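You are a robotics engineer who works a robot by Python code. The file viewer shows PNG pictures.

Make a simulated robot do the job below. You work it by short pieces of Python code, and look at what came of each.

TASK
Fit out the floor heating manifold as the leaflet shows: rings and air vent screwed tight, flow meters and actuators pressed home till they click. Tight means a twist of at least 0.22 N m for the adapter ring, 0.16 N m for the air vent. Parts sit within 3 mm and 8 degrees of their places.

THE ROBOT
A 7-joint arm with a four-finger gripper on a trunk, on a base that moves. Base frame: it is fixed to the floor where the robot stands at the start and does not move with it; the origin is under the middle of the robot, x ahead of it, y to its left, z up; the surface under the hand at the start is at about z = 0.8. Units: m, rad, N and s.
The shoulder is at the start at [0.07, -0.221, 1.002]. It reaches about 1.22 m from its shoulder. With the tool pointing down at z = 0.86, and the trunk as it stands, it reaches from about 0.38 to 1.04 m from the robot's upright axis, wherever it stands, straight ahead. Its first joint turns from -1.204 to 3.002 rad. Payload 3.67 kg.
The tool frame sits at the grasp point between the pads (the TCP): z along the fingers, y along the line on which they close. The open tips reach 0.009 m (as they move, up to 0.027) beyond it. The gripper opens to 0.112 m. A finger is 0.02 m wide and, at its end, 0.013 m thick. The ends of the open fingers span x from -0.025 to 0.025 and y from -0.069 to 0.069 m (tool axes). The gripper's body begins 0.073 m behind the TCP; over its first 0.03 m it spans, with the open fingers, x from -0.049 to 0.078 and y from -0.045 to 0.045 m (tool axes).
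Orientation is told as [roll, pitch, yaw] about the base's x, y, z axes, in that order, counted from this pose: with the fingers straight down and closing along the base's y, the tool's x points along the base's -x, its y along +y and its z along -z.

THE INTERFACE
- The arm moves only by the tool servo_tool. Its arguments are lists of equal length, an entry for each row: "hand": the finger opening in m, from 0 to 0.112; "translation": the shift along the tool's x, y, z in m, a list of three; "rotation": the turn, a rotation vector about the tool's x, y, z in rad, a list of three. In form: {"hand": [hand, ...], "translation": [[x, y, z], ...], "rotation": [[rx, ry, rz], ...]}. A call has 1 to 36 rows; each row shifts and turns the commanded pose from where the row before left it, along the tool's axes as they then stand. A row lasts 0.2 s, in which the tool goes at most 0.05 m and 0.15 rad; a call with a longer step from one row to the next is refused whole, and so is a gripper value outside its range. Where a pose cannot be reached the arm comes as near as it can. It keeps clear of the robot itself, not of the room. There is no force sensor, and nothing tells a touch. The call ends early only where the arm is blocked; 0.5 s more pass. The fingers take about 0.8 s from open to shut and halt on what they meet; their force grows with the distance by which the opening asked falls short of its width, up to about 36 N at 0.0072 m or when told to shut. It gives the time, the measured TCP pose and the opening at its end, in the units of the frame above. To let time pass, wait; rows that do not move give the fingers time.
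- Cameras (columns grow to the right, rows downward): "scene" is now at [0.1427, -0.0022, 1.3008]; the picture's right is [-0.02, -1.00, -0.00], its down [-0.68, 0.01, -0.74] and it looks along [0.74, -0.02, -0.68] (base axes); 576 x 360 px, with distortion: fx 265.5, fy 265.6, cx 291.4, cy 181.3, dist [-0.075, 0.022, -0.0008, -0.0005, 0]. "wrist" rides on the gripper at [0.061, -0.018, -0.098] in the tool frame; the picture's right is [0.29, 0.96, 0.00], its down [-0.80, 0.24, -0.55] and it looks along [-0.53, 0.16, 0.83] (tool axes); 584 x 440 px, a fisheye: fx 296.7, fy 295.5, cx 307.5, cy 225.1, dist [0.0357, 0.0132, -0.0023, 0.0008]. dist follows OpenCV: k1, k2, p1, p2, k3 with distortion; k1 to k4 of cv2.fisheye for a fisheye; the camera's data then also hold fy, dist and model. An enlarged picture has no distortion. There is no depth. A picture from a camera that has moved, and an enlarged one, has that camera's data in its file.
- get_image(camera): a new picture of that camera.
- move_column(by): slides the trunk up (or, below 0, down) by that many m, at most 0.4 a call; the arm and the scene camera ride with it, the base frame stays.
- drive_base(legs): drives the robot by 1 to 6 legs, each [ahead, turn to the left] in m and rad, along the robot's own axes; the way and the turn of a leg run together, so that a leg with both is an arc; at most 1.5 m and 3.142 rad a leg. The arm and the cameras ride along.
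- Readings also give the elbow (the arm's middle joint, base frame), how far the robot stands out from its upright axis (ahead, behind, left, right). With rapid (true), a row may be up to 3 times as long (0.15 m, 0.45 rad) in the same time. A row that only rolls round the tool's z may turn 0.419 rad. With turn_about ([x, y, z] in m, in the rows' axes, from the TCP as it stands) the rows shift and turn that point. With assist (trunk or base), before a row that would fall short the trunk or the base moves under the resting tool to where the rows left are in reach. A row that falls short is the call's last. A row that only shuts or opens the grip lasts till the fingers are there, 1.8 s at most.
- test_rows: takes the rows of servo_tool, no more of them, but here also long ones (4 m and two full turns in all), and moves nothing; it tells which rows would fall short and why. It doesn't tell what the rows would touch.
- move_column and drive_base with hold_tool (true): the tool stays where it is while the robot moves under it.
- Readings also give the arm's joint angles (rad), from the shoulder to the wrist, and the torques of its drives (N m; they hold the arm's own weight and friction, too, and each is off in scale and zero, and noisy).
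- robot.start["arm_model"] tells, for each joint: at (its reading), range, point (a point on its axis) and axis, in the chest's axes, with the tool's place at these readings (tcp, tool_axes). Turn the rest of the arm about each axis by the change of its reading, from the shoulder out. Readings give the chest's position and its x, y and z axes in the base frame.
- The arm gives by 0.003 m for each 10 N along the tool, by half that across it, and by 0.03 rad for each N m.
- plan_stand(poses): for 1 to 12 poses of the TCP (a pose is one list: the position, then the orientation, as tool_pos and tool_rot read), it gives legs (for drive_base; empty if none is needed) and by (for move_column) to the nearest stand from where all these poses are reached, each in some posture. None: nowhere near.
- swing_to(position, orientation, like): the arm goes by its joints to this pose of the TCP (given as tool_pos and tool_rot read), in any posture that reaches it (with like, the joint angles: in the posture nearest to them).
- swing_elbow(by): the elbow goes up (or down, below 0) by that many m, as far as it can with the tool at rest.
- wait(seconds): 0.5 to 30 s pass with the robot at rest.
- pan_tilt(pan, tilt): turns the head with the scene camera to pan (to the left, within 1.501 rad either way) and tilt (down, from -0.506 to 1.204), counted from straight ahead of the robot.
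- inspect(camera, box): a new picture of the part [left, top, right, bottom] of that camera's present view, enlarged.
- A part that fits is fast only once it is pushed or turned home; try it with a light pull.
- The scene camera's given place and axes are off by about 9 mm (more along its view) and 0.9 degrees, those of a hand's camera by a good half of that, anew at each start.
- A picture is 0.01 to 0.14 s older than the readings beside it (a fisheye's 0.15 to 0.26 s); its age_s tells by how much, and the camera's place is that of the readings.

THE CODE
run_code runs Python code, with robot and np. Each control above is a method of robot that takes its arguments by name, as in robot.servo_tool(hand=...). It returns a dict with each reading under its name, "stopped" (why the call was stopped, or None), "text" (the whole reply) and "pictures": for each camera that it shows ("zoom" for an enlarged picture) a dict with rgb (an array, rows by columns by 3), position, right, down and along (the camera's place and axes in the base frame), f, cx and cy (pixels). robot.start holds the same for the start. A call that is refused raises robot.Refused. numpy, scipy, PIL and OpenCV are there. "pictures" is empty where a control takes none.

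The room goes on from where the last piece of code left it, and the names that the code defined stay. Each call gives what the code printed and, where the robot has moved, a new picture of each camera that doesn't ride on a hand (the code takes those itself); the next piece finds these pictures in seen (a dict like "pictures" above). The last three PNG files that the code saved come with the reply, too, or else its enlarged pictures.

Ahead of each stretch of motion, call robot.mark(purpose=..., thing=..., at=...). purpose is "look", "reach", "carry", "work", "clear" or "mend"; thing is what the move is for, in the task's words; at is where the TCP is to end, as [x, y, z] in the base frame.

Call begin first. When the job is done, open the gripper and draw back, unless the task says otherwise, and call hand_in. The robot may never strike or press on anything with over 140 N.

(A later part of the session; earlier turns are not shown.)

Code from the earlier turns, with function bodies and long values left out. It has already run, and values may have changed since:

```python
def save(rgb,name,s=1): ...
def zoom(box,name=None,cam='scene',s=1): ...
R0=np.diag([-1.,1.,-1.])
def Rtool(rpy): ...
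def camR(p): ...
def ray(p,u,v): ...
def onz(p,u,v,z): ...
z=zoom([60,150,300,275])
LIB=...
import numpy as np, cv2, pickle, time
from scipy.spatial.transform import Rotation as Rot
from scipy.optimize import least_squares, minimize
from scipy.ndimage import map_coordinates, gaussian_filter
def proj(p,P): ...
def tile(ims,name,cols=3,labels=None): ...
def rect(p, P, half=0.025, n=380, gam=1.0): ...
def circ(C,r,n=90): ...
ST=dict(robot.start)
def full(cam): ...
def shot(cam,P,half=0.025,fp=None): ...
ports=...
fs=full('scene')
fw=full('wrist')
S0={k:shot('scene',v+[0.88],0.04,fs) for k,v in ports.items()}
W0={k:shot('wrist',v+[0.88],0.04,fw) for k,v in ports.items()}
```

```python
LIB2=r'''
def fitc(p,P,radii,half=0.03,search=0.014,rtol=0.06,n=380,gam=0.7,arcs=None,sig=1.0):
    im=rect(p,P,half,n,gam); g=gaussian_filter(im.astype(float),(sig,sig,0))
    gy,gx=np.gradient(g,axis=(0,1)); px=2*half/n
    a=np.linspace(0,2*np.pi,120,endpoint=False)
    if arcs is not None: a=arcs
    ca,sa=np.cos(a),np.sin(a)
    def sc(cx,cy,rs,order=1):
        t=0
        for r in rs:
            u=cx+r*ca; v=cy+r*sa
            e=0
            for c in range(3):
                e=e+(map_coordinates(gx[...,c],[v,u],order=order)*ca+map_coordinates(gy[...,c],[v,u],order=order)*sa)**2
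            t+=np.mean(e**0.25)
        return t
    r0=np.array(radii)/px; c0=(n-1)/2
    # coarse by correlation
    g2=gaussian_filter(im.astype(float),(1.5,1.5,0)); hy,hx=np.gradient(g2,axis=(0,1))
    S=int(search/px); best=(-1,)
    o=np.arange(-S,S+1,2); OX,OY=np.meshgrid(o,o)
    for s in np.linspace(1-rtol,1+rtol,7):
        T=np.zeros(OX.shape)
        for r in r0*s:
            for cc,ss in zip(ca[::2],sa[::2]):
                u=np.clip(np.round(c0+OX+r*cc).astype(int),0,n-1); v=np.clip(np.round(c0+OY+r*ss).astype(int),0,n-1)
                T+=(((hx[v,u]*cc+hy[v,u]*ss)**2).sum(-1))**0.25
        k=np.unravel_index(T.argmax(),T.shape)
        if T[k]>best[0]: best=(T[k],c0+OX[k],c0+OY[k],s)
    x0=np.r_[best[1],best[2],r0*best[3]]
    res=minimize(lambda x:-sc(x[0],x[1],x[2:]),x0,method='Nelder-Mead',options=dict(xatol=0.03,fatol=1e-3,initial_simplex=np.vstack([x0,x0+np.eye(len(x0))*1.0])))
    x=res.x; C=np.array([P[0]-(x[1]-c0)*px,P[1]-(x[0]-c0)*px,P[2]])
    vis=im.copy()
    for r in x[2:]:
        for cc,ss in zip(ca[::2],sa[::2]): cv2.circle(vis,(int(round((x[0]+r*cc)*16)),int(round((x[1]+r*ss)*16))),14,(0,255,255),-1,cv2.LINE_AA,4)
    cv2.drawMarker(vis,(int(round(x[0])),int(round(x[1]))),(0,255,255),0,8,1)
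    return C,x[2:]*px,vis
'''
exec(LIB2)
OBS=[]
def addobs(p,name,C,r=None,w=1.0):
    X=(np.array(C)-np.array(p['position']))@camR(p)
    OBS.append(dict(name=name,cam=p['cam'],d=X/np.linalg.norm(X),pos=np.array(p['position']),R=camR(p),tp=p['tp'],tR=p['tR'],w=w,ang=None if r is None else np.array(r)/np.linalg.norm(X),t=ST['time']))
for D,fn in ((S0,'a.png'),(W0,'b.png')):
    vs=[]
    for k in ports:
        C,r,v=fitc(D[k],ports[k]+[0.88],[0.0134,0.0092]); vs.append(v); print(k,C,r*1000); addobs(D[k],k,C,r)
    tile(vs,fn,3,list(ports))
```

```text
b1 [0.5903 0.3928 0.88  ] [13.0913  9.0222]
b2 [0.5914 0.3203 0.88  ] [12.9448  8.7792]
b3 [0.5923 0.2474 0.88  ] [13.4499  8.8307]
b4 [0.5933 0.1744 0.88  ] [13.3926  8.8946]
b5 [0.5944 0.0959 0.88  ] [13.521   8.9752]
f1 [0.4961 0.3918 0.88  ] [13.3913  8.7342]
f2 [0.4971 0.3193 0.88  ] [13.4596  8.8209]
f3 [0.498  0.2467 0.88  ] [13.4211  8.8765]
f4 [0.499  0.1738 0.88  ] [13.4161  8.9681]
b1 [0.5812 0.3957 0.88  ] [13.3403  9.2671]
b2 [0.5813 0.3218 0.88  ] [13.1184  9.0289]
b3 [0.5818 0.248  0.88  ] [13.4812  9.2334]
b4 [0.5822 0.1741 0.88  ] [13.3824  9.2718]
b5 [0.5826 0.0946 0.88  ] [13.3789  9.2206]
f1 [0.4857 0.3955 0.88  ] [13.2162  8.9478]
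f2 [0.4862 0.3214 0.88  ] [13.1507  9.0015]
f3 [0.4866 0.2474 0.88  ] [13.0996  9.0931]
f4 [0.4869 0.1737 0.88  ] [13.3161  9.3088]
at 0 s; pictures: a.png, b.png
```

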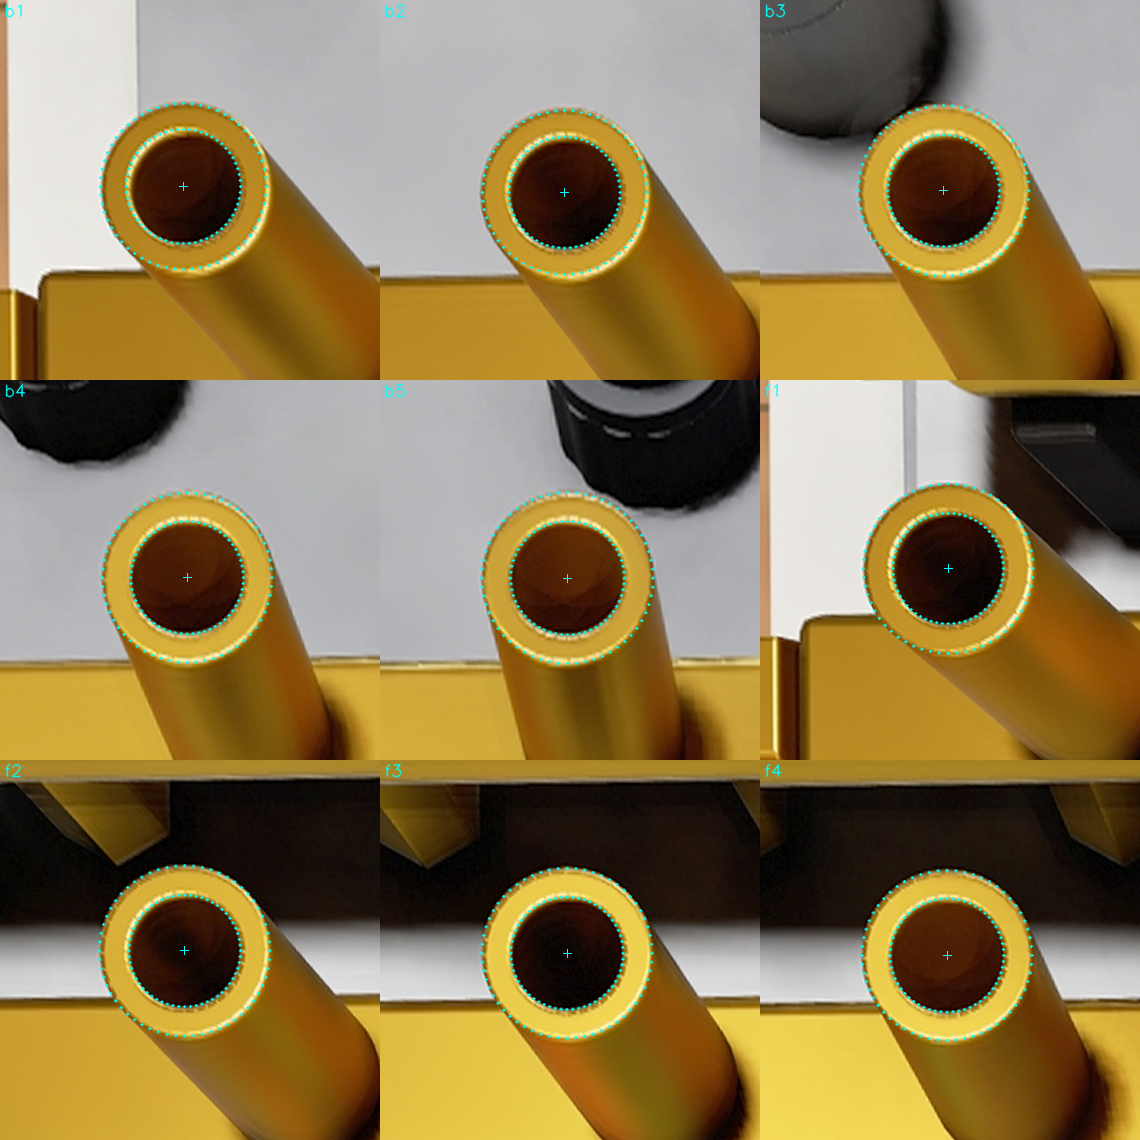

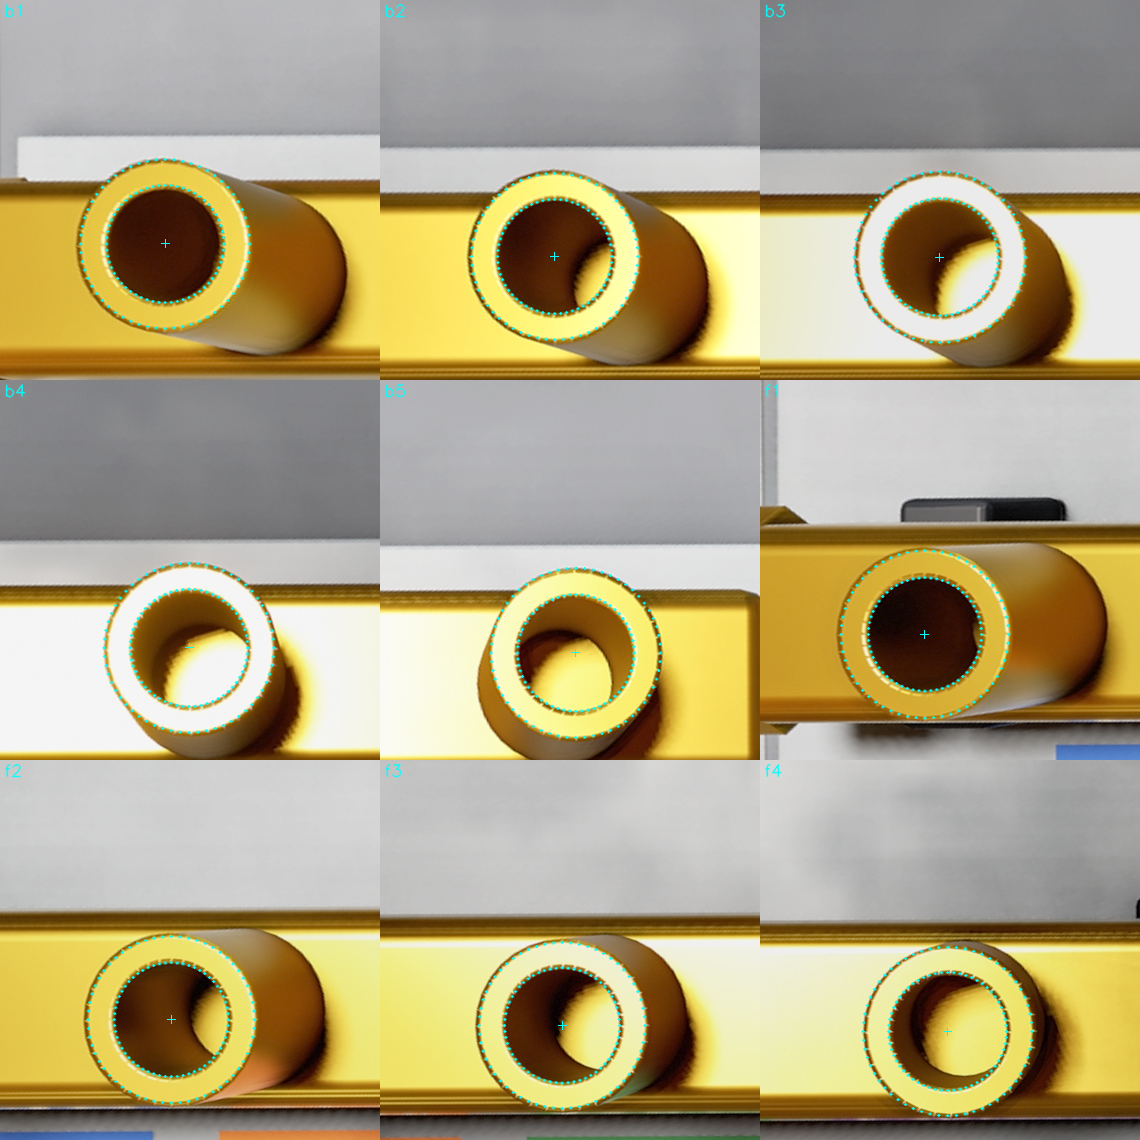

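```python
px=dict(r1=(133,170),orange=(171,169),k1=(207,171),k2=(251,173),blue=(283,169),r2=(309,177),r3=(336,179),vent=(367,161),green=(427,177),purple=(453,184),k3=(463,170),k4=(477,190),r4=(527,228),
 i1=(415,234),i2=(446,233),i3=(477,232),i4=(506,231),m1=(404,200),m2=(433,199),m3=(463,198),m4=(491,197))
rough={k:onz(fs,*v,0.825) for k,v in px.items()}
for k in rough:
    S0[k]=shot('scene',rough[k],0.045,fs); print(k,rough[k],S0[k]['f'])
tile([S0[k]['rgb'][:,90:490] for k in ['r1','orange','k1','k2','blue','r2','r3','vent','green']],'a.png',3)
tile([S0[k]['rgb'][:,90:490] for k in ['purple','k3','k4','r4','i1','i4','m1','m2','m4']],'b.png',3)
```

```text
r1 [0.7181 0.4368 0.825 ] 3239.6
orange [0.7198 0.3264 0.825 ] 3106.5
k1 [0.7085 0.2208 0.825 ] 2992.2
k2 [0.6971 0.0967 0.825 ] 2922.6
blue [0.7122 0.0088 0.825 ] 2937.3
r2 [ 0.677  -0.0614  0.825 ] 2790.2
r3 [ 0.6674 -0.1333  0.825 ] 2783.2
vent [ 0.7434 -0.2355  0.825 ] 3119.2
green [ 0.67   -0.3869  0.825 ] 3007.4
purple [ 0.6403 -0.4482  0.825 ] 3071.7
k3 [ 0.6976 -0.5066  0.825 ] 3192.7
k4 [ 0.6157 -0.5037  0.825 ] 3017.8
r4 [ 0.4879 -0.5573  0.825 ] 2801.8
i1 [ 0.4823 -0.2834  0.825 ] 2485.7
i2 [ 0.4822 -0.3555  0.825 ] 2517.7
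i3 [ 0.4819 -0.4295  0.825 ] 2650.2
i4 [ 0.4817 -0.5005  0.825 ] 2707.1
m1 [ 0.5857 -0.2928  0.825 ] 2711.4
m2 [ 0.5869 -0.3689  0.825 ] 2758.0
m3 [ 0.588  -0.4499  0.825 ] 2917.8
m4 [ 0.5892 -0.5277  0.825 ] 2987.0
at 0 s; pictures: a.png, b.png
```

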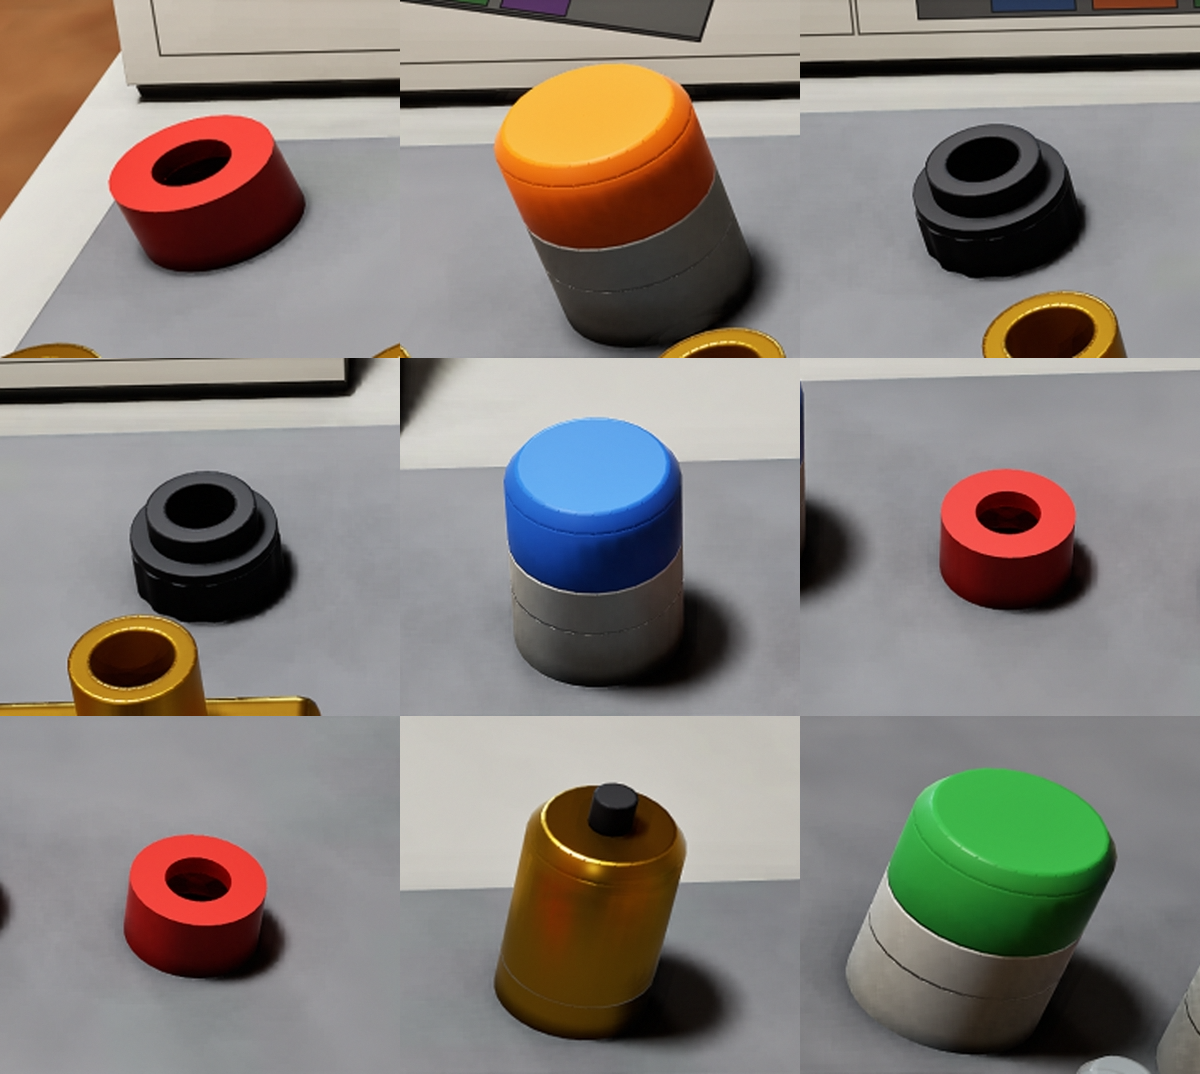

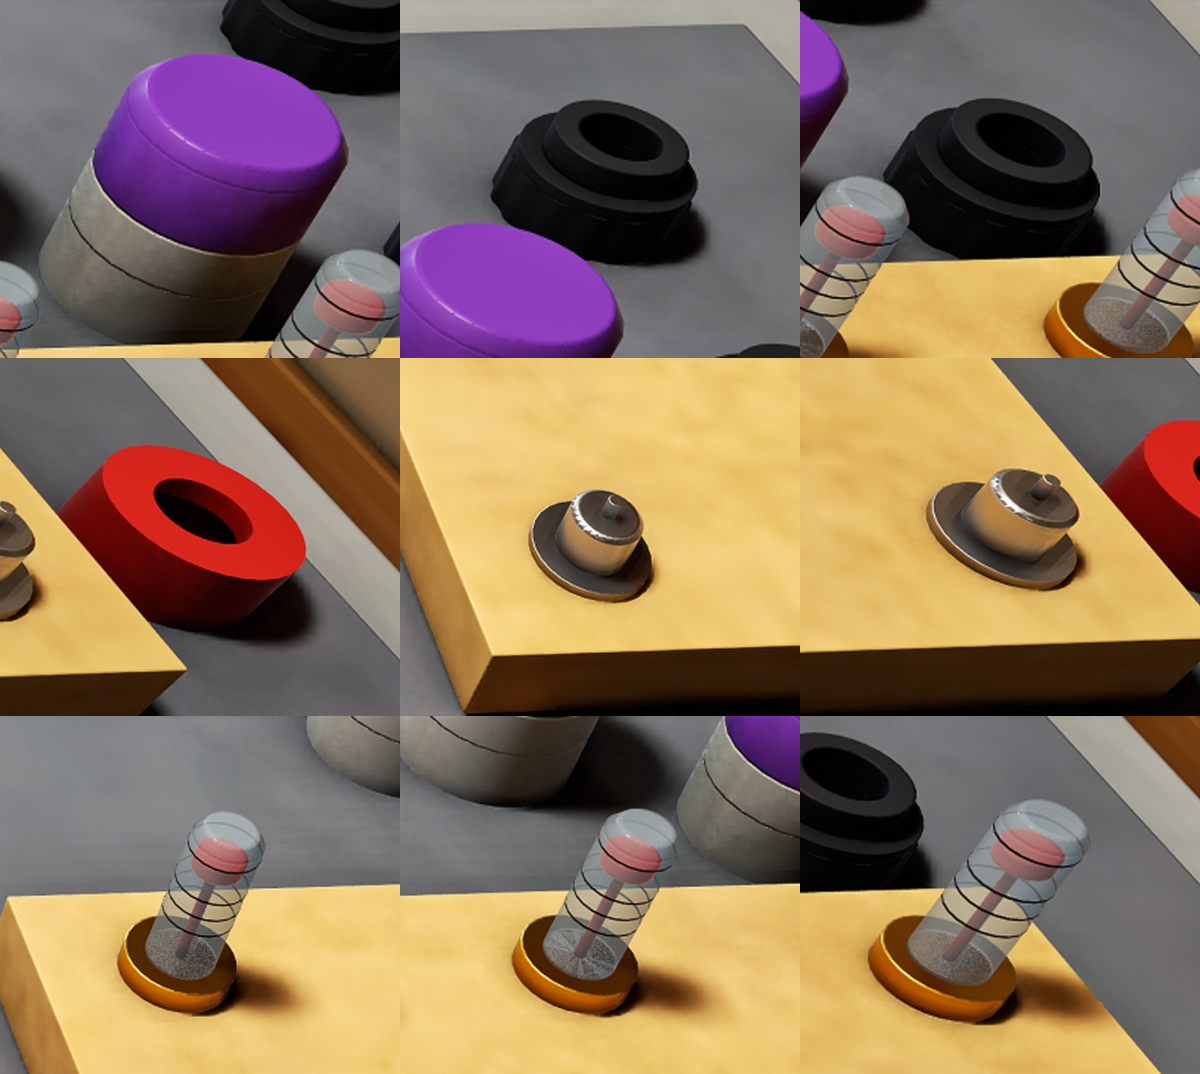

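```python
topz=dict(r=0.822,k=0.826,a=0.86,vent=0.862,i=0.84,m=0.832)
# pixel picks of top centres in the tiles (tile-local +90)
pick=dict(r1=(192,162),orange=(593,116),k1=(982,159),k2=(201,507),blue=(594,467),r2=(1008,513),r3=(198,879),vent=(615,796),green=(1017,822),
 purple=(240,112),k3=(620,137),k4=(1021,140),r4=(202,512),i1=(608,514),i4=(1035,497))
def kind(k): return 'vent' if k=='vent' else ('a' if k in('orange','blue','green','purple') else k[0])
RAD=dict(r=[0.0175,0.008],k=[0.0135,0.0085],a=[0.0185],vent=[0.0045],i=[0.0075])
top={}
vs=[]
for k,(u,v) in pick.items():
    P=onz(S0[k],u%400+90,v%358,topz[kind(k)])
    C,r,vis=fitc(S0[k],P,RAD[kind(k)],search=0.002,rtol=0.12,n=300); top[k]=C; vs.append(vis); print(k,C,r*1000)
tile(vs,'a.png',4,list(pick))
vs=[]
ks=['r1','orange','k1','k2','blue','r2','green','purple','i1','i2','m1']
for k in ks:
    P=top.get(k,rough[k])+[-0.01,0,0]
    W0[k]=shot('wrist',P,0.045,fw); vs.append(rect(W0[k],P,0.03,300,0.7))
tile(vs,'b.png',4,ks)
```

```text
r1 [0.7283 0.4445 0.822 ] [17.3215  8.3552]
orange [0.7005 0.3124 0.86  ] [18.5948]
k1 [0.7154 0.2263 0.826 ] [13.8385  8.7133]
k2 [0.7081 0.0974 0.826 ] [13.854   8.7797]
blue [0.6974 0.0095 0.86  ] [18.7865]
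r2 [ 0.69   -0.0651  0.822 ] [17.5694  8.4673]
r3 [ 0.6767 -0.1352  0.822 ] [17.6067  8.4958]
vent [ 0.7345 -0.231   0.862 ] [5.1548]
green [ 0.6564 -0.3747  0.86  ] [18.6321]
purple [ 0.6248 -0.4361  0.86  ] [18.7926]
k3 [ 0.7116 -0.5196  0.826 ] [14.1521  8.7805]
k4 [ 0.6267 -0.5152  0.826 ] [14.1329  8.7933]
r4 [ 0.4965 -0.5665  0.822 ] [17.7679  8.5968]
i1 [ 0.4773 -0.28    0.84  ] [6.5177]
i4 [ 0.4804 -0.4993  0.84  ] [7.7785]
at 0 s; pictures: a.png, b.png
```

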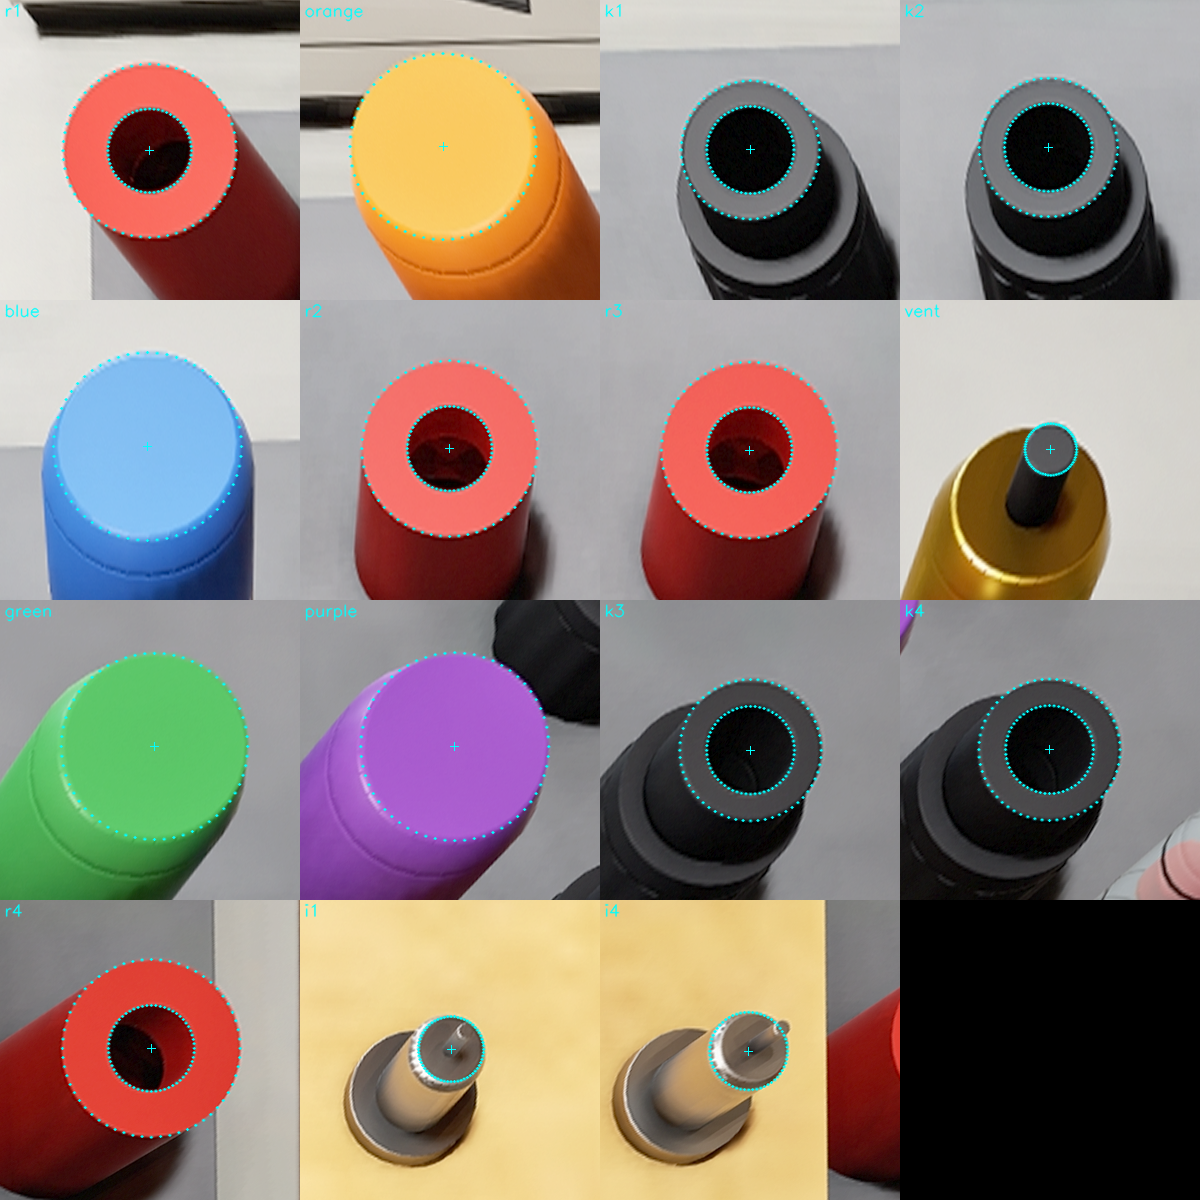

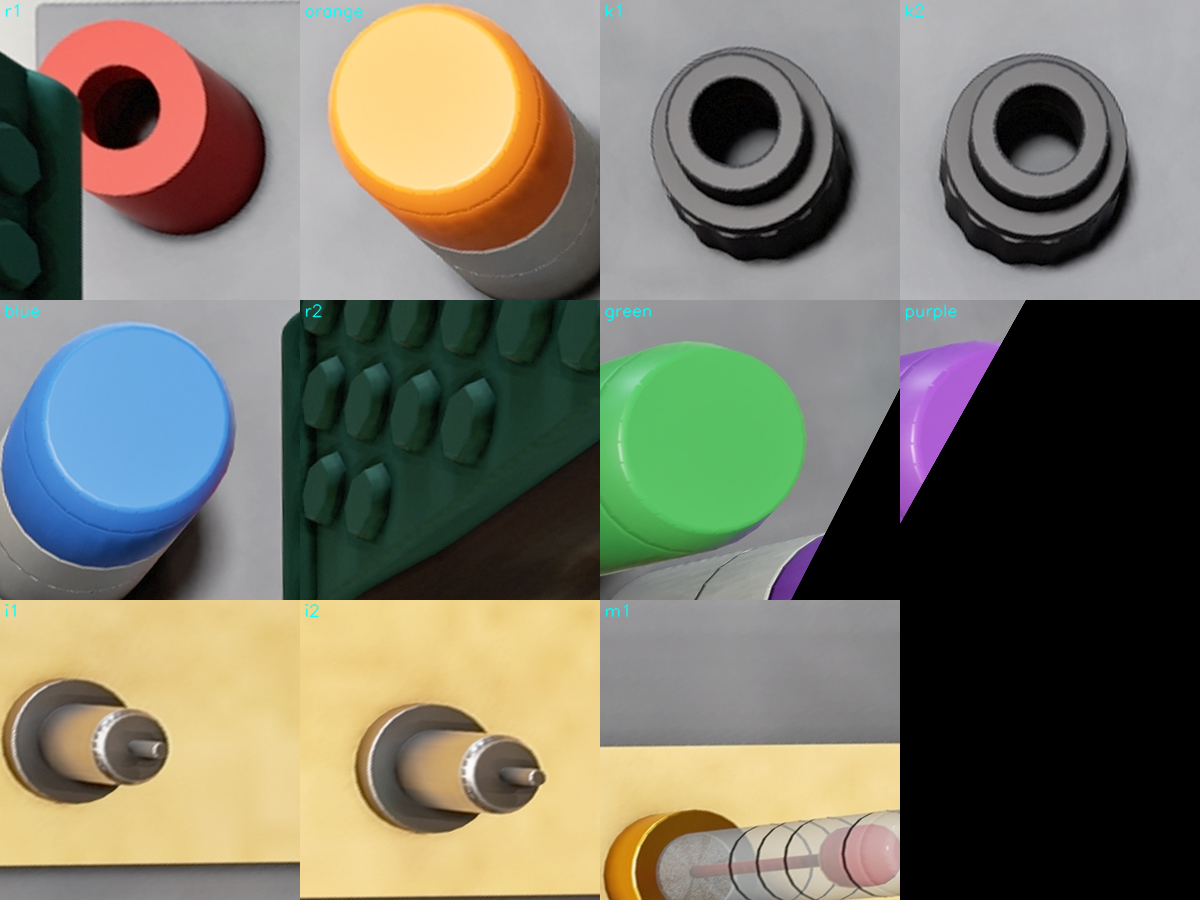

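```python
vs=[]
for k in ['r1','orange','k1','k2','blue','r2','r3','green','purple','k3','k4','r4','vent']:
    C,r,vis=fitc(S0[k],top[k],RAD[kind(k)],search=0.001,rtol=0.05,n=300); addobs(S0[k],k,C,r,w=1 if kind(k)!='a' else 0.5)
def fromrect(P,u,v,half=0.03,n=300): 
    px=2*half/n; c0=(n-1)/2; return np.array([P[0]-(v%n-c0)*px,P[1]-(u%n-c0)*px,P[2]])
for k,(u,v) in dict(r1=(118,107),orange=(428,100),k1=(735,122),k2=(1040,128),blue=(137,417),green=(714,438)).items():
    P=fromrect(top[k]+[-0.01,0,0],u,v)
    C,r,vis=fitc(W0[k],P,RAD[kind(k)],search=0.001,rtol=0.06,n=300); vs.append(vis); print(k,C,r*1000); addobs(W0[k],k,C,r,w=1 if kind(k)!='a' else 0.5)
# flange tops of inserts
for k in ['i1','i2','i3','i4']:
    P=rough[k]+[0.0,0,0.002]
    C,r,vis=fitc(S0[k],P,[0.0123],search=0.008,rtol=0.04,n=300); vs.append(vis); print(k,C,r*1000); top[k]=C
for k,P in dict(i1=fromrect(top['i1']*0+[0.4673,-0.28,0.84],72,740),i2=fromrect(rough['i2']+[-0.01,0,0],428,767)).items():
    C,r,vis=fitc(W0[k],P,[0.0123],search=0.002,rtol=0.04,n=300); vs.append(vis); print(k,C,r*1000); top['w'+k]=C
tile(vs,'a.png',4)
LIB3=r'''
def BA(verbose=True,groups=None,rw=1.0):
    global DW,DS,PT
    names=sorted({o['name'] for o in OBS})
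    idx={n:i for i,n in enumerate(names)}
    ts=sorted({o['t'] for o in OBS if o['cam']=='wrist'}); ti={t:i for i,t in enumerate(ts)}
    x0=np.r_[DW,DS,np.concatenate([PT[n] for n in names]),np.zeros(6*len(ts))]
    N=len(names)
    pos=np.array([o['pos'] for o in OBS]); Rs=np.array([o['R'] for o in OBS]); d=np.array([o['d'] for o in OBS]); w=np.array([o['w'] for o in OBS])
    isw=np.array([o['cam']=='wrist' for o in OBS]); pi=np.array([idx[o['name']] for o in OBS]); tj=np.array([ti.get(o['t'],0) for o in OBS])
    def res(x,raw=False):
        P=x[12:12+3*N].reshape(-1,3); E=x[12+3*N:].reshape(-1,6)
        D=np.where(isw[:,None],x[:6]+E[tj],x[6:12])
        X=np.einsum('nji,nj->ni',Rs,P[pi]-pos)-D[:,:3]
        X=Rot.from_rotvec(D[:,3:]).inv().apply(X); L=np.linalg.norm(X,axis=1)
        e=X-d*L[:,None]
        if raw: return e
        out=[(e*w[:,None]/0.00025).ravel(),x[:3]/0.003,x[3:6]/0.006,x[6:9]/np.array([0.005,0.005,0.008]),x[9:12]/0.01,(E/np.array([POSN]*3+[ROTN]*3)).ravel()]
        for g in (groups or GROUPS):
            g=[idx[n] for n in g if n in idx]
            if len(g)>1: out.append((P[g,2]-P[g,2].mean())/0.00015)
        for fn in EXTRA: out.append(fn(x,P,idx))
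        return np.concatenate(out)
    r=least_squares(res,x0,loss='soft_l1',f_scale=2.0,x_scale=1e-3)
    x=r.x; DW=x[:6]; DS=x[6:12]
    cov=np.linalg.pinv(r.jac.T@r.jac); sd=np.sqrt(np.diag(cov))
    for n in names: PT[n]=x[12+3*idx[n]:15+3*idx[n]]
    if verbose:
        print('DW',DW*1000,'sd',sd[:6]*1000); print('DS',DS*1000,'sd',sd[6:12]*1000)
        e=np.linalg.norm(res(x,True),axis=1)*1000; print('rms',np.sqrt((e**2).mean()),'worst',[(OBS[i]['name'],OBS[i]['cam'],OBS[i]['t'],round(e[i],2)) for i in np.argsort(-e)[:5]])
        if verbose>1:
            for n in names: print(n,PT[n],sd[12+3*idx[n]:15+3*idx[n]]*1000)
            print('E',x[12+3*N:].reshape(-1,6)*1000)
def corr(p):
    D=DW if p['cam']=='wrist' else DS
    q=dict(p); R=camR(p); q['position']=np.array(p['position'])+R@D[:3]; R=R@Rot.from_rotvec(D[3:]).as_matrix()
    q['right'],q['down'],q['along']=R.T; q['raw']=p; return q
'''
exec(LIB3)
POSN=0.0003; ROTN=0.0007; EXTRA=[]
GROUPS=[list(ports),['r1','r2','r3','r4'],['k1','k2','k3','k4'],['orange','blue','green','purple'],['i1','i2','i3','i4'],['m1','m2','m3','m4']]
DW=np.zeros(6);DS=np.zeros(6)
PT={k:np.array(v+[0.88]) for k,v in ports.items()}; PT.update({k:v.copy() for k,v in top.items()})
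EXTRA=[lambda x,P,idx: np.array([(P[idx['vent'],2]-0.867)/0.02])]
BA(2)
```

```text
r1 [0.7268 0.4508 0.822 ] [17.5451  8.4416]
orange [0.7009 0.3174 0.86  ] [18.3291]
k1 [0.7112 0.2294 0.826 ] [13.8199  8.8905]
k2 [0.7025 0.0995 0.826 ] [13.8048  8.8475]
blue [0.6937 0.012  0.86  ] [18.3647]
green [ 0.6483 -0.3674  0.86  ] [18.5121]
i1 [ 0.4776 -0.2803  0.827 ] [12.8439]
i2 [ 0.4788 -0.3536  0.827 ] [12.8708]
i3 [ 0.4802 -0.4273  0.827 ] [12.9311]
i4 [ 0.4815 -0.5011  0.827 ] [12.9501]
i1 [ 0.469  -0.2653  0.84  ] [12.3317]
i2 [ 0.4684 -0.3525  0.825 ] [12.7853]
DW [ 0.15   -0.1396  0.0081 -0.7056 -2.847  -1.7951] sd [2.6607 2.8821 2.837  4.0144 3.3588 4.4467]
DS [ 0.3    -0.4594  0.3936 -0.6843 -4.9975  6.3612] sd [3.5029 3.9029 5.5431 3.1177 4.1064 3.5774]
rms 0.09366246991326775 worst [('b1', 'wrist', 0.0, np.float64(0.2)), ('b1', 'scene', 0.0, np.float64(0.2)), ('orange', 'scene', 0.0, np.float64(0.16)), ('b2', 'scene', 0.0, np.float64(0.16)), ('b5', 'scene', 0.0, np.float64(0.15))]
b1 [0.5788 0.3847 0.8943] [4.2368 5.9578 6.8058]
b2 [0.5791 0.3137 0.8943] [4.1156 4.8475 6.8049]
b3 [0.5795 0.2427 0.8943] [4.0269 3.872  6.8052]
b4 [0.5799 0.1716 0.8943] [3.9691 3.1452 6.8052]
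b5 [0.5803 0.0953 0.8943] [3.9435 2.8609 6.8049]
blue [0.6926 0.0121 0.864 ] [5.5728 3.4987 7.4321]
f1 [0.4873 0.384  0.8943] [3.458  5.9063 6.8027]
f2 [0.4877 0.3131 0.8943] [3.3263 4.7899 6.8023]
f3 [0.488  0.2421 0.8943] [3.2292 3.8006 6.8019]
f4 [0.4884 0.1712 0.8943] [3.1698 3.0573 6.8018]
green [ 0.6481 -0.3657  0.864 ] [5.343  9.0341 7.4314]
k1 [0.708  0.2264 0.8341] [5.9552 3.9469 7.9831]
k2 [0.6997 0.099  0.8341] [5.7373 3.1348 7.9806]
k3 [ 0.6968 -0.503   0.8341] [ 6.418  11.5369  7.9833]
k4 [ 0.6142 -0.4988  0.8341] [ 5.3908 11.4225  7.9833]
orange [0.6993 0.3142 0.864 ] [5.8847 5.102  7.4331]
purple [ 0.6166 -0.4258  0.864 ] [ 5.1913 10.0666  7.4332]
r1 [0.7229 0.4431 0.8303] [6.5731 7.2894 8.1489]
r2 [ 0.6801 -0.0608  0.8303] [5.6399 4.2689 8.1517]
r3 [ 0.6664 -0.1294  0.8303] [5.4919 5.2039 8.1517]
r4 [ 0.4871 -0.5482  0.8303] [ 4.7026 12.4148  8.1517]
vent [ 0.7253 -0.2246  0.867 ] [27.6418 11.1171 20.    ]
E [[ 0.0015 -0.0014  0.0001 -0.0096 -0.0377 -0.0242]]
at 0 s; pictures: a.png
```

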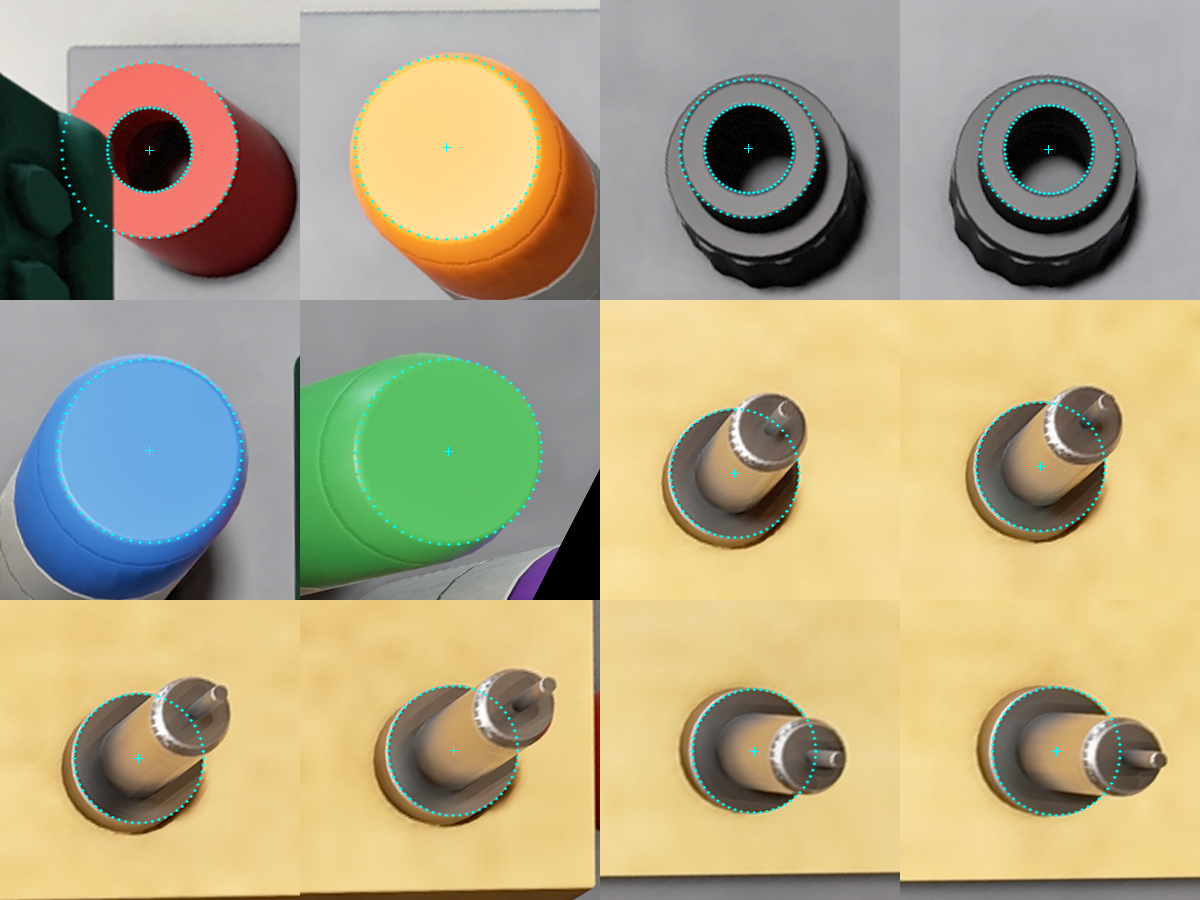

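```python
for k in ['i1','i2','i3','i4']: addobs(S0[k],k,top[k],[0.01287])
for k in ['i1','i2']: addobs(W0[k],k,top['w'+k],[0.0125])
BA(1); print({k:PT[k] for k in ['i1','i2','i3','i4']})
def rectp(p,O,ex,ey,half,n=500,gam=0.5,grid=0.005):
    s=(np.arange(n)-(n-1)/2)*2*half/n; A,B=np.meshgrid(s,s)
    W=np.array(O)+A.reshape(-1,1)*np.array(ex)+B.reshape(-1,1)*np.array(ey)
    uv=proj(p,W).astype(np.float32).reshape(n,n,2)
    im=cv2.remap(np.asarray(p['rgb']),uv[...,0],uv[...,1],cv2.INTER_CUBIC)
    im=(255*(im/255.)**gam).astype(np.uint8)
    if grid:
        m=int(half/grid)
        for i in range(-m,m+1):
            for j in range(-m,m+1):
                cv2.circle(im,(int(round(((n-1)/2+i*grid*n/2/half)*16)),int(round(((n-1)/2+j*grid*n/2/half)*16))),40 if i==j==0 else 18,(255,0,255) if i==0 or j==0 else (255,255,0),-1,cv2.LINE_AA,4)
    return im
tp=np.array(ST['tool_pos']); tR=Rtool(ST['tool_rot'])
FG0=[]
for sgn in (-1,1):
    O=tp+tR@[0,sgn*0.056,0]
    p=shot('wrist',O,0.035,fw); FG0.append(p)
tile([rectp(corr(p),tp+tR@[0,sgn*0.056,0],tR[:,0],tR[:,2],0.035,580) for p,sgn in zip(FG0,(-1,1))],'a.png',2)
tile([(255*(p['rgb']/255.)**0.5).astype(np.uint8) for p in FG0],'b.png',2)
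FS0=[shot('scene',tp+tR@[0,sgn*0.056,-0.01],0.045,fs) for sgn in (-1,1)]
tile([(255*(p['rgb']/255.)**0.5).astype(np.uint8) for p in FS0],'c.png',2)
print(tR.T@(fw['position']-tp), tR.T@camR(fw))
```

```text
DW [ 0.2044 -0.19    0.0527 -1.5689 -2.5466 -1.3918] sd [2.6592 2.8815 2.8359 3.5888 3.2768 4.3429]
DS [ 0.4289 -0.6557  0.254  -1.0727 -5.4058  6.4285] sd [3.4929 3.8865 5.5368 3.0153 3.9982 3.5588]
rms 0.09683902620160897 worst [('green', 'scene', 0.0, np.float64(0.23)), ('b1', 'wrist', 0.0, np.float64(0.21)), ('green', 'wrist', 0.0, np.float64(0.2)), ('b1', 'scene', 0.0, np.float64(0.2)), ('orange', 'scene', 0.0, np.float64(0.18))]
{'i1': array([ 0.4693, -0.27  ,  0.8366]), 'i2': array([ 0.4701, -0.3411,  0.8366]), 'i3': array([ 0.4709, -0.4123,  0.8366]), 'i4': array([ 0.4718, -0.4834,  0.8366])}
[ 0.0594 -0.0185 -0.0983] [[ 0.2884 -0.7973 -0.5304]
 [ 0.9575  0.2411  0.1583]
 [ 0.0017 -0.5535  0.8328]]
at 0 s; pictures: a.png, b.png, c.png
```

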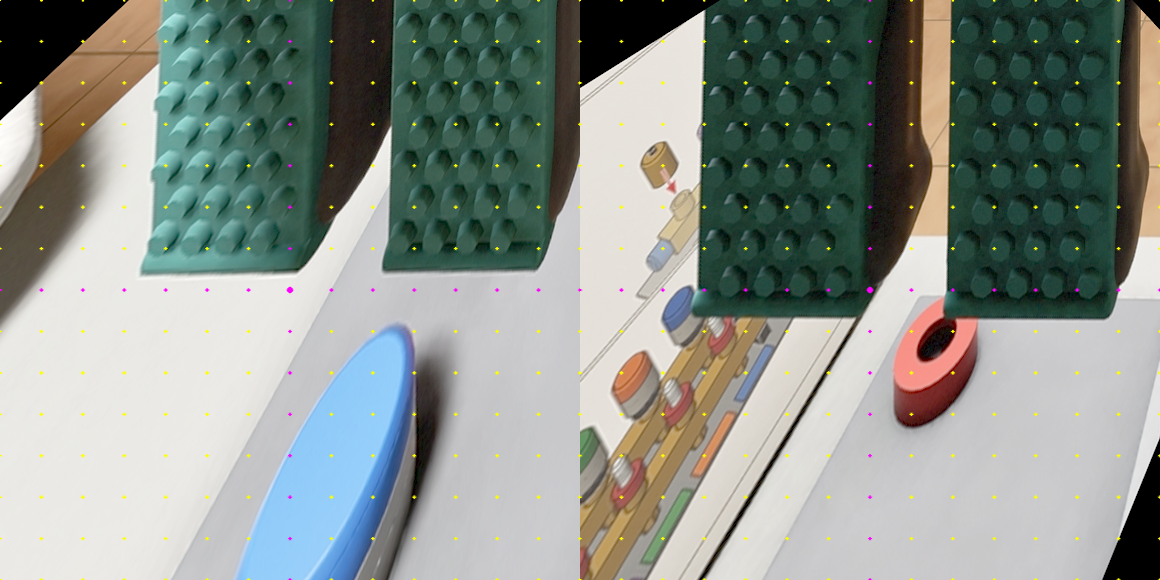

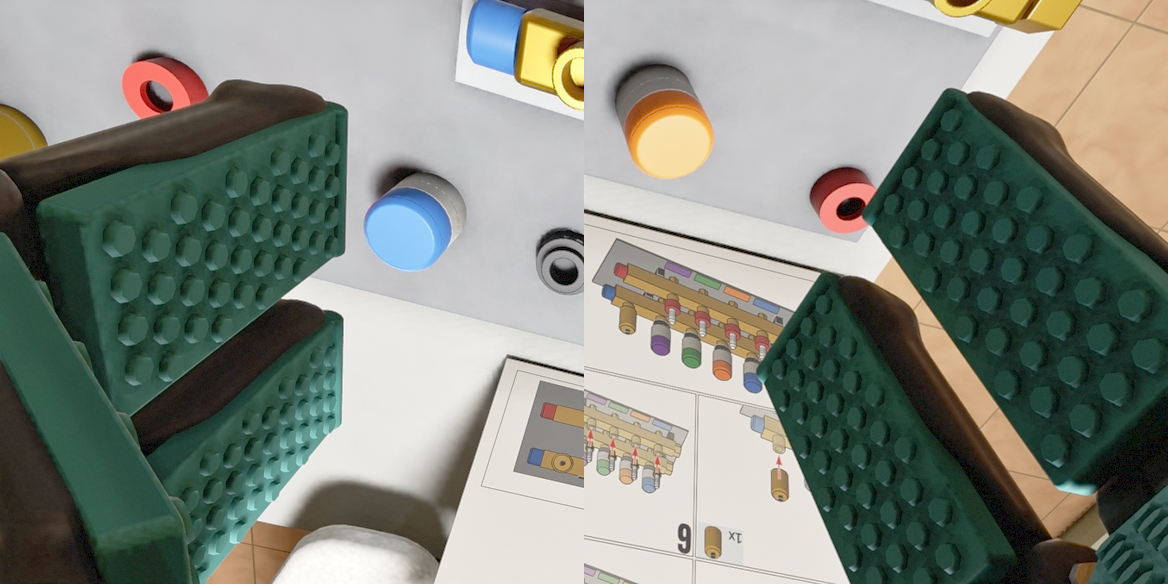

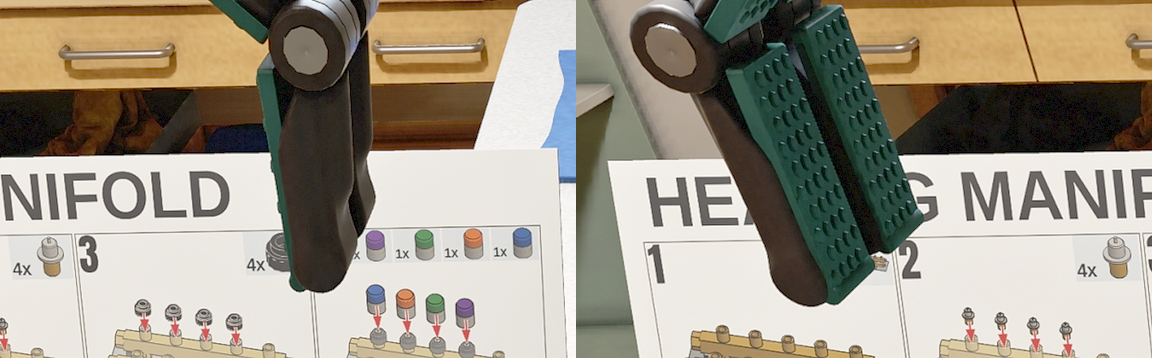

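```python
LIB4=r'''
def Ryaw(yaw,tilt=(0,0)): return Rot.from_rotvec([tilt[0],tilt[1],0]).as_matrix()@Rot.from_euler('z',yaw).as_matrix()@R0
def upd(r):
    global ST
    ST={k:v for k,v in r.items() if k!='pictures'}; LOG.append(ST); return r
def show(r=None):
    r=r or ST
    print('t',r['time'],'pos',r['tool_pos'],'err',np.round((np.array(r['tool_pos'])-CMD['p'])*1000,1),'rot',r['tool_rot'],'grip',r['grip_width'],'stop',r['stopped'])
    print('   q',r['joint angles'],'tau',r['joint torques'],'chest z',r['chest position'][2])
def mkrows(poses):
    p=CMD['p'].copy(); R=Ryaw(CMD['yaw'],CMD['tilt']); T=[];W=[];H=[]
    for (q,yaw,h,tilt) in poses:
        Rn=Ryaw(yaw,tilt)
        T.append((R.T@(q-p)).tolist()); W.append(Rot.from_matrix(R.T@Rn).as_rotvec().tolist()); H.append(float(min(0.112,max(0,h)))); p=q;R=Rn
    return dict(hand=H,translation=T,rotation=W)
def run(poses,test=False,quiet=False):
    poses=[(np.array(a[0],float),a[1],a[2],tuple(a[3]) if len(a)>3 else CMD['tilt']) for a in poses]
    if test: return robot.test_rows(**mkrows(poses))
    for i in range(0,len(poses),36):
        ch=poses[i:i+36]
        r=upd(robot.servo_tool(**mkrows(ch)))
        CMD.update(p=ch[-1][0].copy(),yaw=ch[-1][1],hand=ch[-1][2],tilt=ch[-1][3])
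        if r['stopped']: print('STOPPED',r['text']); raise RuntimeError('stopped')
    if not quiet: show()
    return r
def path(wps,yaw=None,hand=None,blend=0.05,vmax=0.048,vend=0.012,vstart=0.015,acc=0.014,ywin=(0.1,0.9),hwin=(0.1,0.7),wmax=0.145,tilt=None):
    # smooth path through waypoints; speeds are m per row
    P=[CMD['p']]+[np.array(w,float) for w in wps]
    pts=[P[0]]
    for i in range(1,len(P)-1):
        a,b,c=P[i-1],P[i],P[i+1]; la=np.linalg.norm(b-a); lb=np.linalg.norm(c-b)
        ba=min(blend,la*(0.5 if i>1 else 0.7)); bb=min(blend,lb*(0.5 if i<len(P)-2 else 0.7))
        A=b+(a-b)/la*ba; C=b+(c-b)/lb*bb
        for t in np.linspace(0,1,20): pts.append((1-t)**2*A+2*t*(1-t)*b+t*t*C)
    pts.append(P[-1]); pts=np.array(pts)
    s=np.r_[0,np.cumsum(np.linalg.norm(np.diff(pts,axis=0),axis=1))]; L=max(s[-1],1e-6)
    y0=CMD['yaw']; y1=y0 if yaw is None else yaw; h0=CMD['hand']; h1=h0 if hand is None else hand
    t0=np.array(CMD['tilt'],float); t1=t0 if tilt is None else np.array(tilt,float)
    g=np.linspace(0,L,800)
    def ramp(x,w): return np.clip((x/L-w[0])/(w[1]-w[0]),0,1)
    def sm(u):
        e=0.15; k=1/(1-e)
        return np.where(u<e,k*u*u/(2*e),np.where(u>1-e,1-k*(1-u)**2/(2*e),k*(u-e/2)))
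    Y=y0+(y1-y0)*sm(ramp(g,ywin)); dY=np.abs(np.gradient(Y,g))
    v=np.minimum(vmax,np.minimum(np.sqrt(vstart**2+2*acc*g),np.sqrt(vend**2+2*acc*(L-g))))
    v=np.minimum(v,wmax/np.maximum(dY,1e-9))
    tt=np.r_[0,np.cumsum(np.diff(g)/(0.5*(v[1:]+v[:-1])))]; n=max(1,int(np.ceil(tt[-1])))
    ss=np.interp(np.linspace(0,tt[-1],n+1)[1:],tt,g)
    out=[]
    for x in ss:
        q=np.array([np.interp(x,s,pts[:,k]) for k in range(3)]) if s[-1]>1e-6 else pts[-1]
        out.append((q,float(np.interp(x,g,Y)),float(h0+(h1-h0)*ramp(x,hwin)),tuple(t0+(t1-t0)*x/L)))
    return out
def go(wps,**k): return run(path(wps,**k))
def grip(h): return run([(CMD['p'],CMD['yaw'],h)])
def mark(purpose,thing,at): robot.mark(purpose=purpose,thing=thing,at=[float(a) for a in at])
'''
exec(LIB4)
LOG=[]
CMD=dict(p=np.array([0.571,0.156,1.160]),yaw=0.0,hand=0.112,tilt=(0,0))
tgt=[0.469,-0.270,0.93]
ps=path([[0.48,-0.22,1.0],tgt],hand=0.04,blend=0.1)
print(len(ps)); print(run(ps,test=True)['text'])
for q in ([0.47,-0.48,0.86],[0.58,0.385,0.92],[0.723,0.443,0.84],[0.70,-0.50,0.84],[0.487,-0.548,0.84]):
    print(q,run([(q,0,0.04)],test=True)['text'])
```

```text
13
every row is in reach
[0.47, -0.48, 0.86] every row is in reach
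[0.58, 0.385, 0.92] every row is in reach
[0.723, 0.443, 0.84] every row is in reach
[0.7, -0.5, 0.84] every row is in reach
[0.487, -0.548, 0.84] every row is in reach
at 0 s; pictures: scene
```

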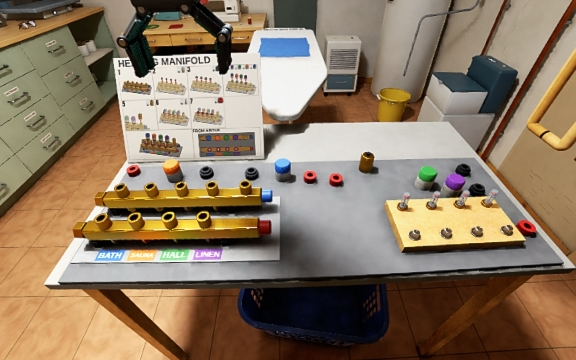

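```python
mark('reach','valve insert',tgt)
run(ps)
fw=full('wrist'); fs=full('scene'); save(fw['rgb'],'w.png',2)
tp=np.array(ST['tool_pos']); tR=Rtool(ST['tool_rot'])
print(tR.T@(fw['position']-tp), tR.T@camR(fw)); print(fs['position'],camR(fs))
Rc=Ryaw(0); print(Rc.T@(fw['position']-CMD['p']), Rc.T@camR(fw))
```

```text
t 3.2 pos [0.4677, -0.2692, 0.9289] err [-1.3  0.8 -1.1] rot [-0.004, -0.001, 0.0] grip 0.0401 stop None
   q [2.693, 1.079, 0.703, 2.412, -1.133, -1.375, 1.072] tau [30.61, -25.67, 13.74, -9.28, 0.03, -0.17, 0.34] chest z 1.0019
[ 0.0633 -0.0186 -0.0988] [[ 0.2886 -0.7969 -0.5308]
 [ 0.9575  0.2389  0.1619]
 [-0.0022 -0.555   0.8318]]
[ 0.1425 -0.0023  1.3006] [[-0.0219 -0.6759  0.7366]
 [-0.9998  0.015  -0.016 ]
 [-0.0002 -0.7368 -0.6761]]
[ 0.0647 -0.0174 -0.0977] [[ 0.2886 -0.7963 -0.5316]
 [ 0.9575  0.2411  0.1586]
 [ 0.0019 -0.5548  0.8319]]
at 3 s; pictures: scene, w.png
```

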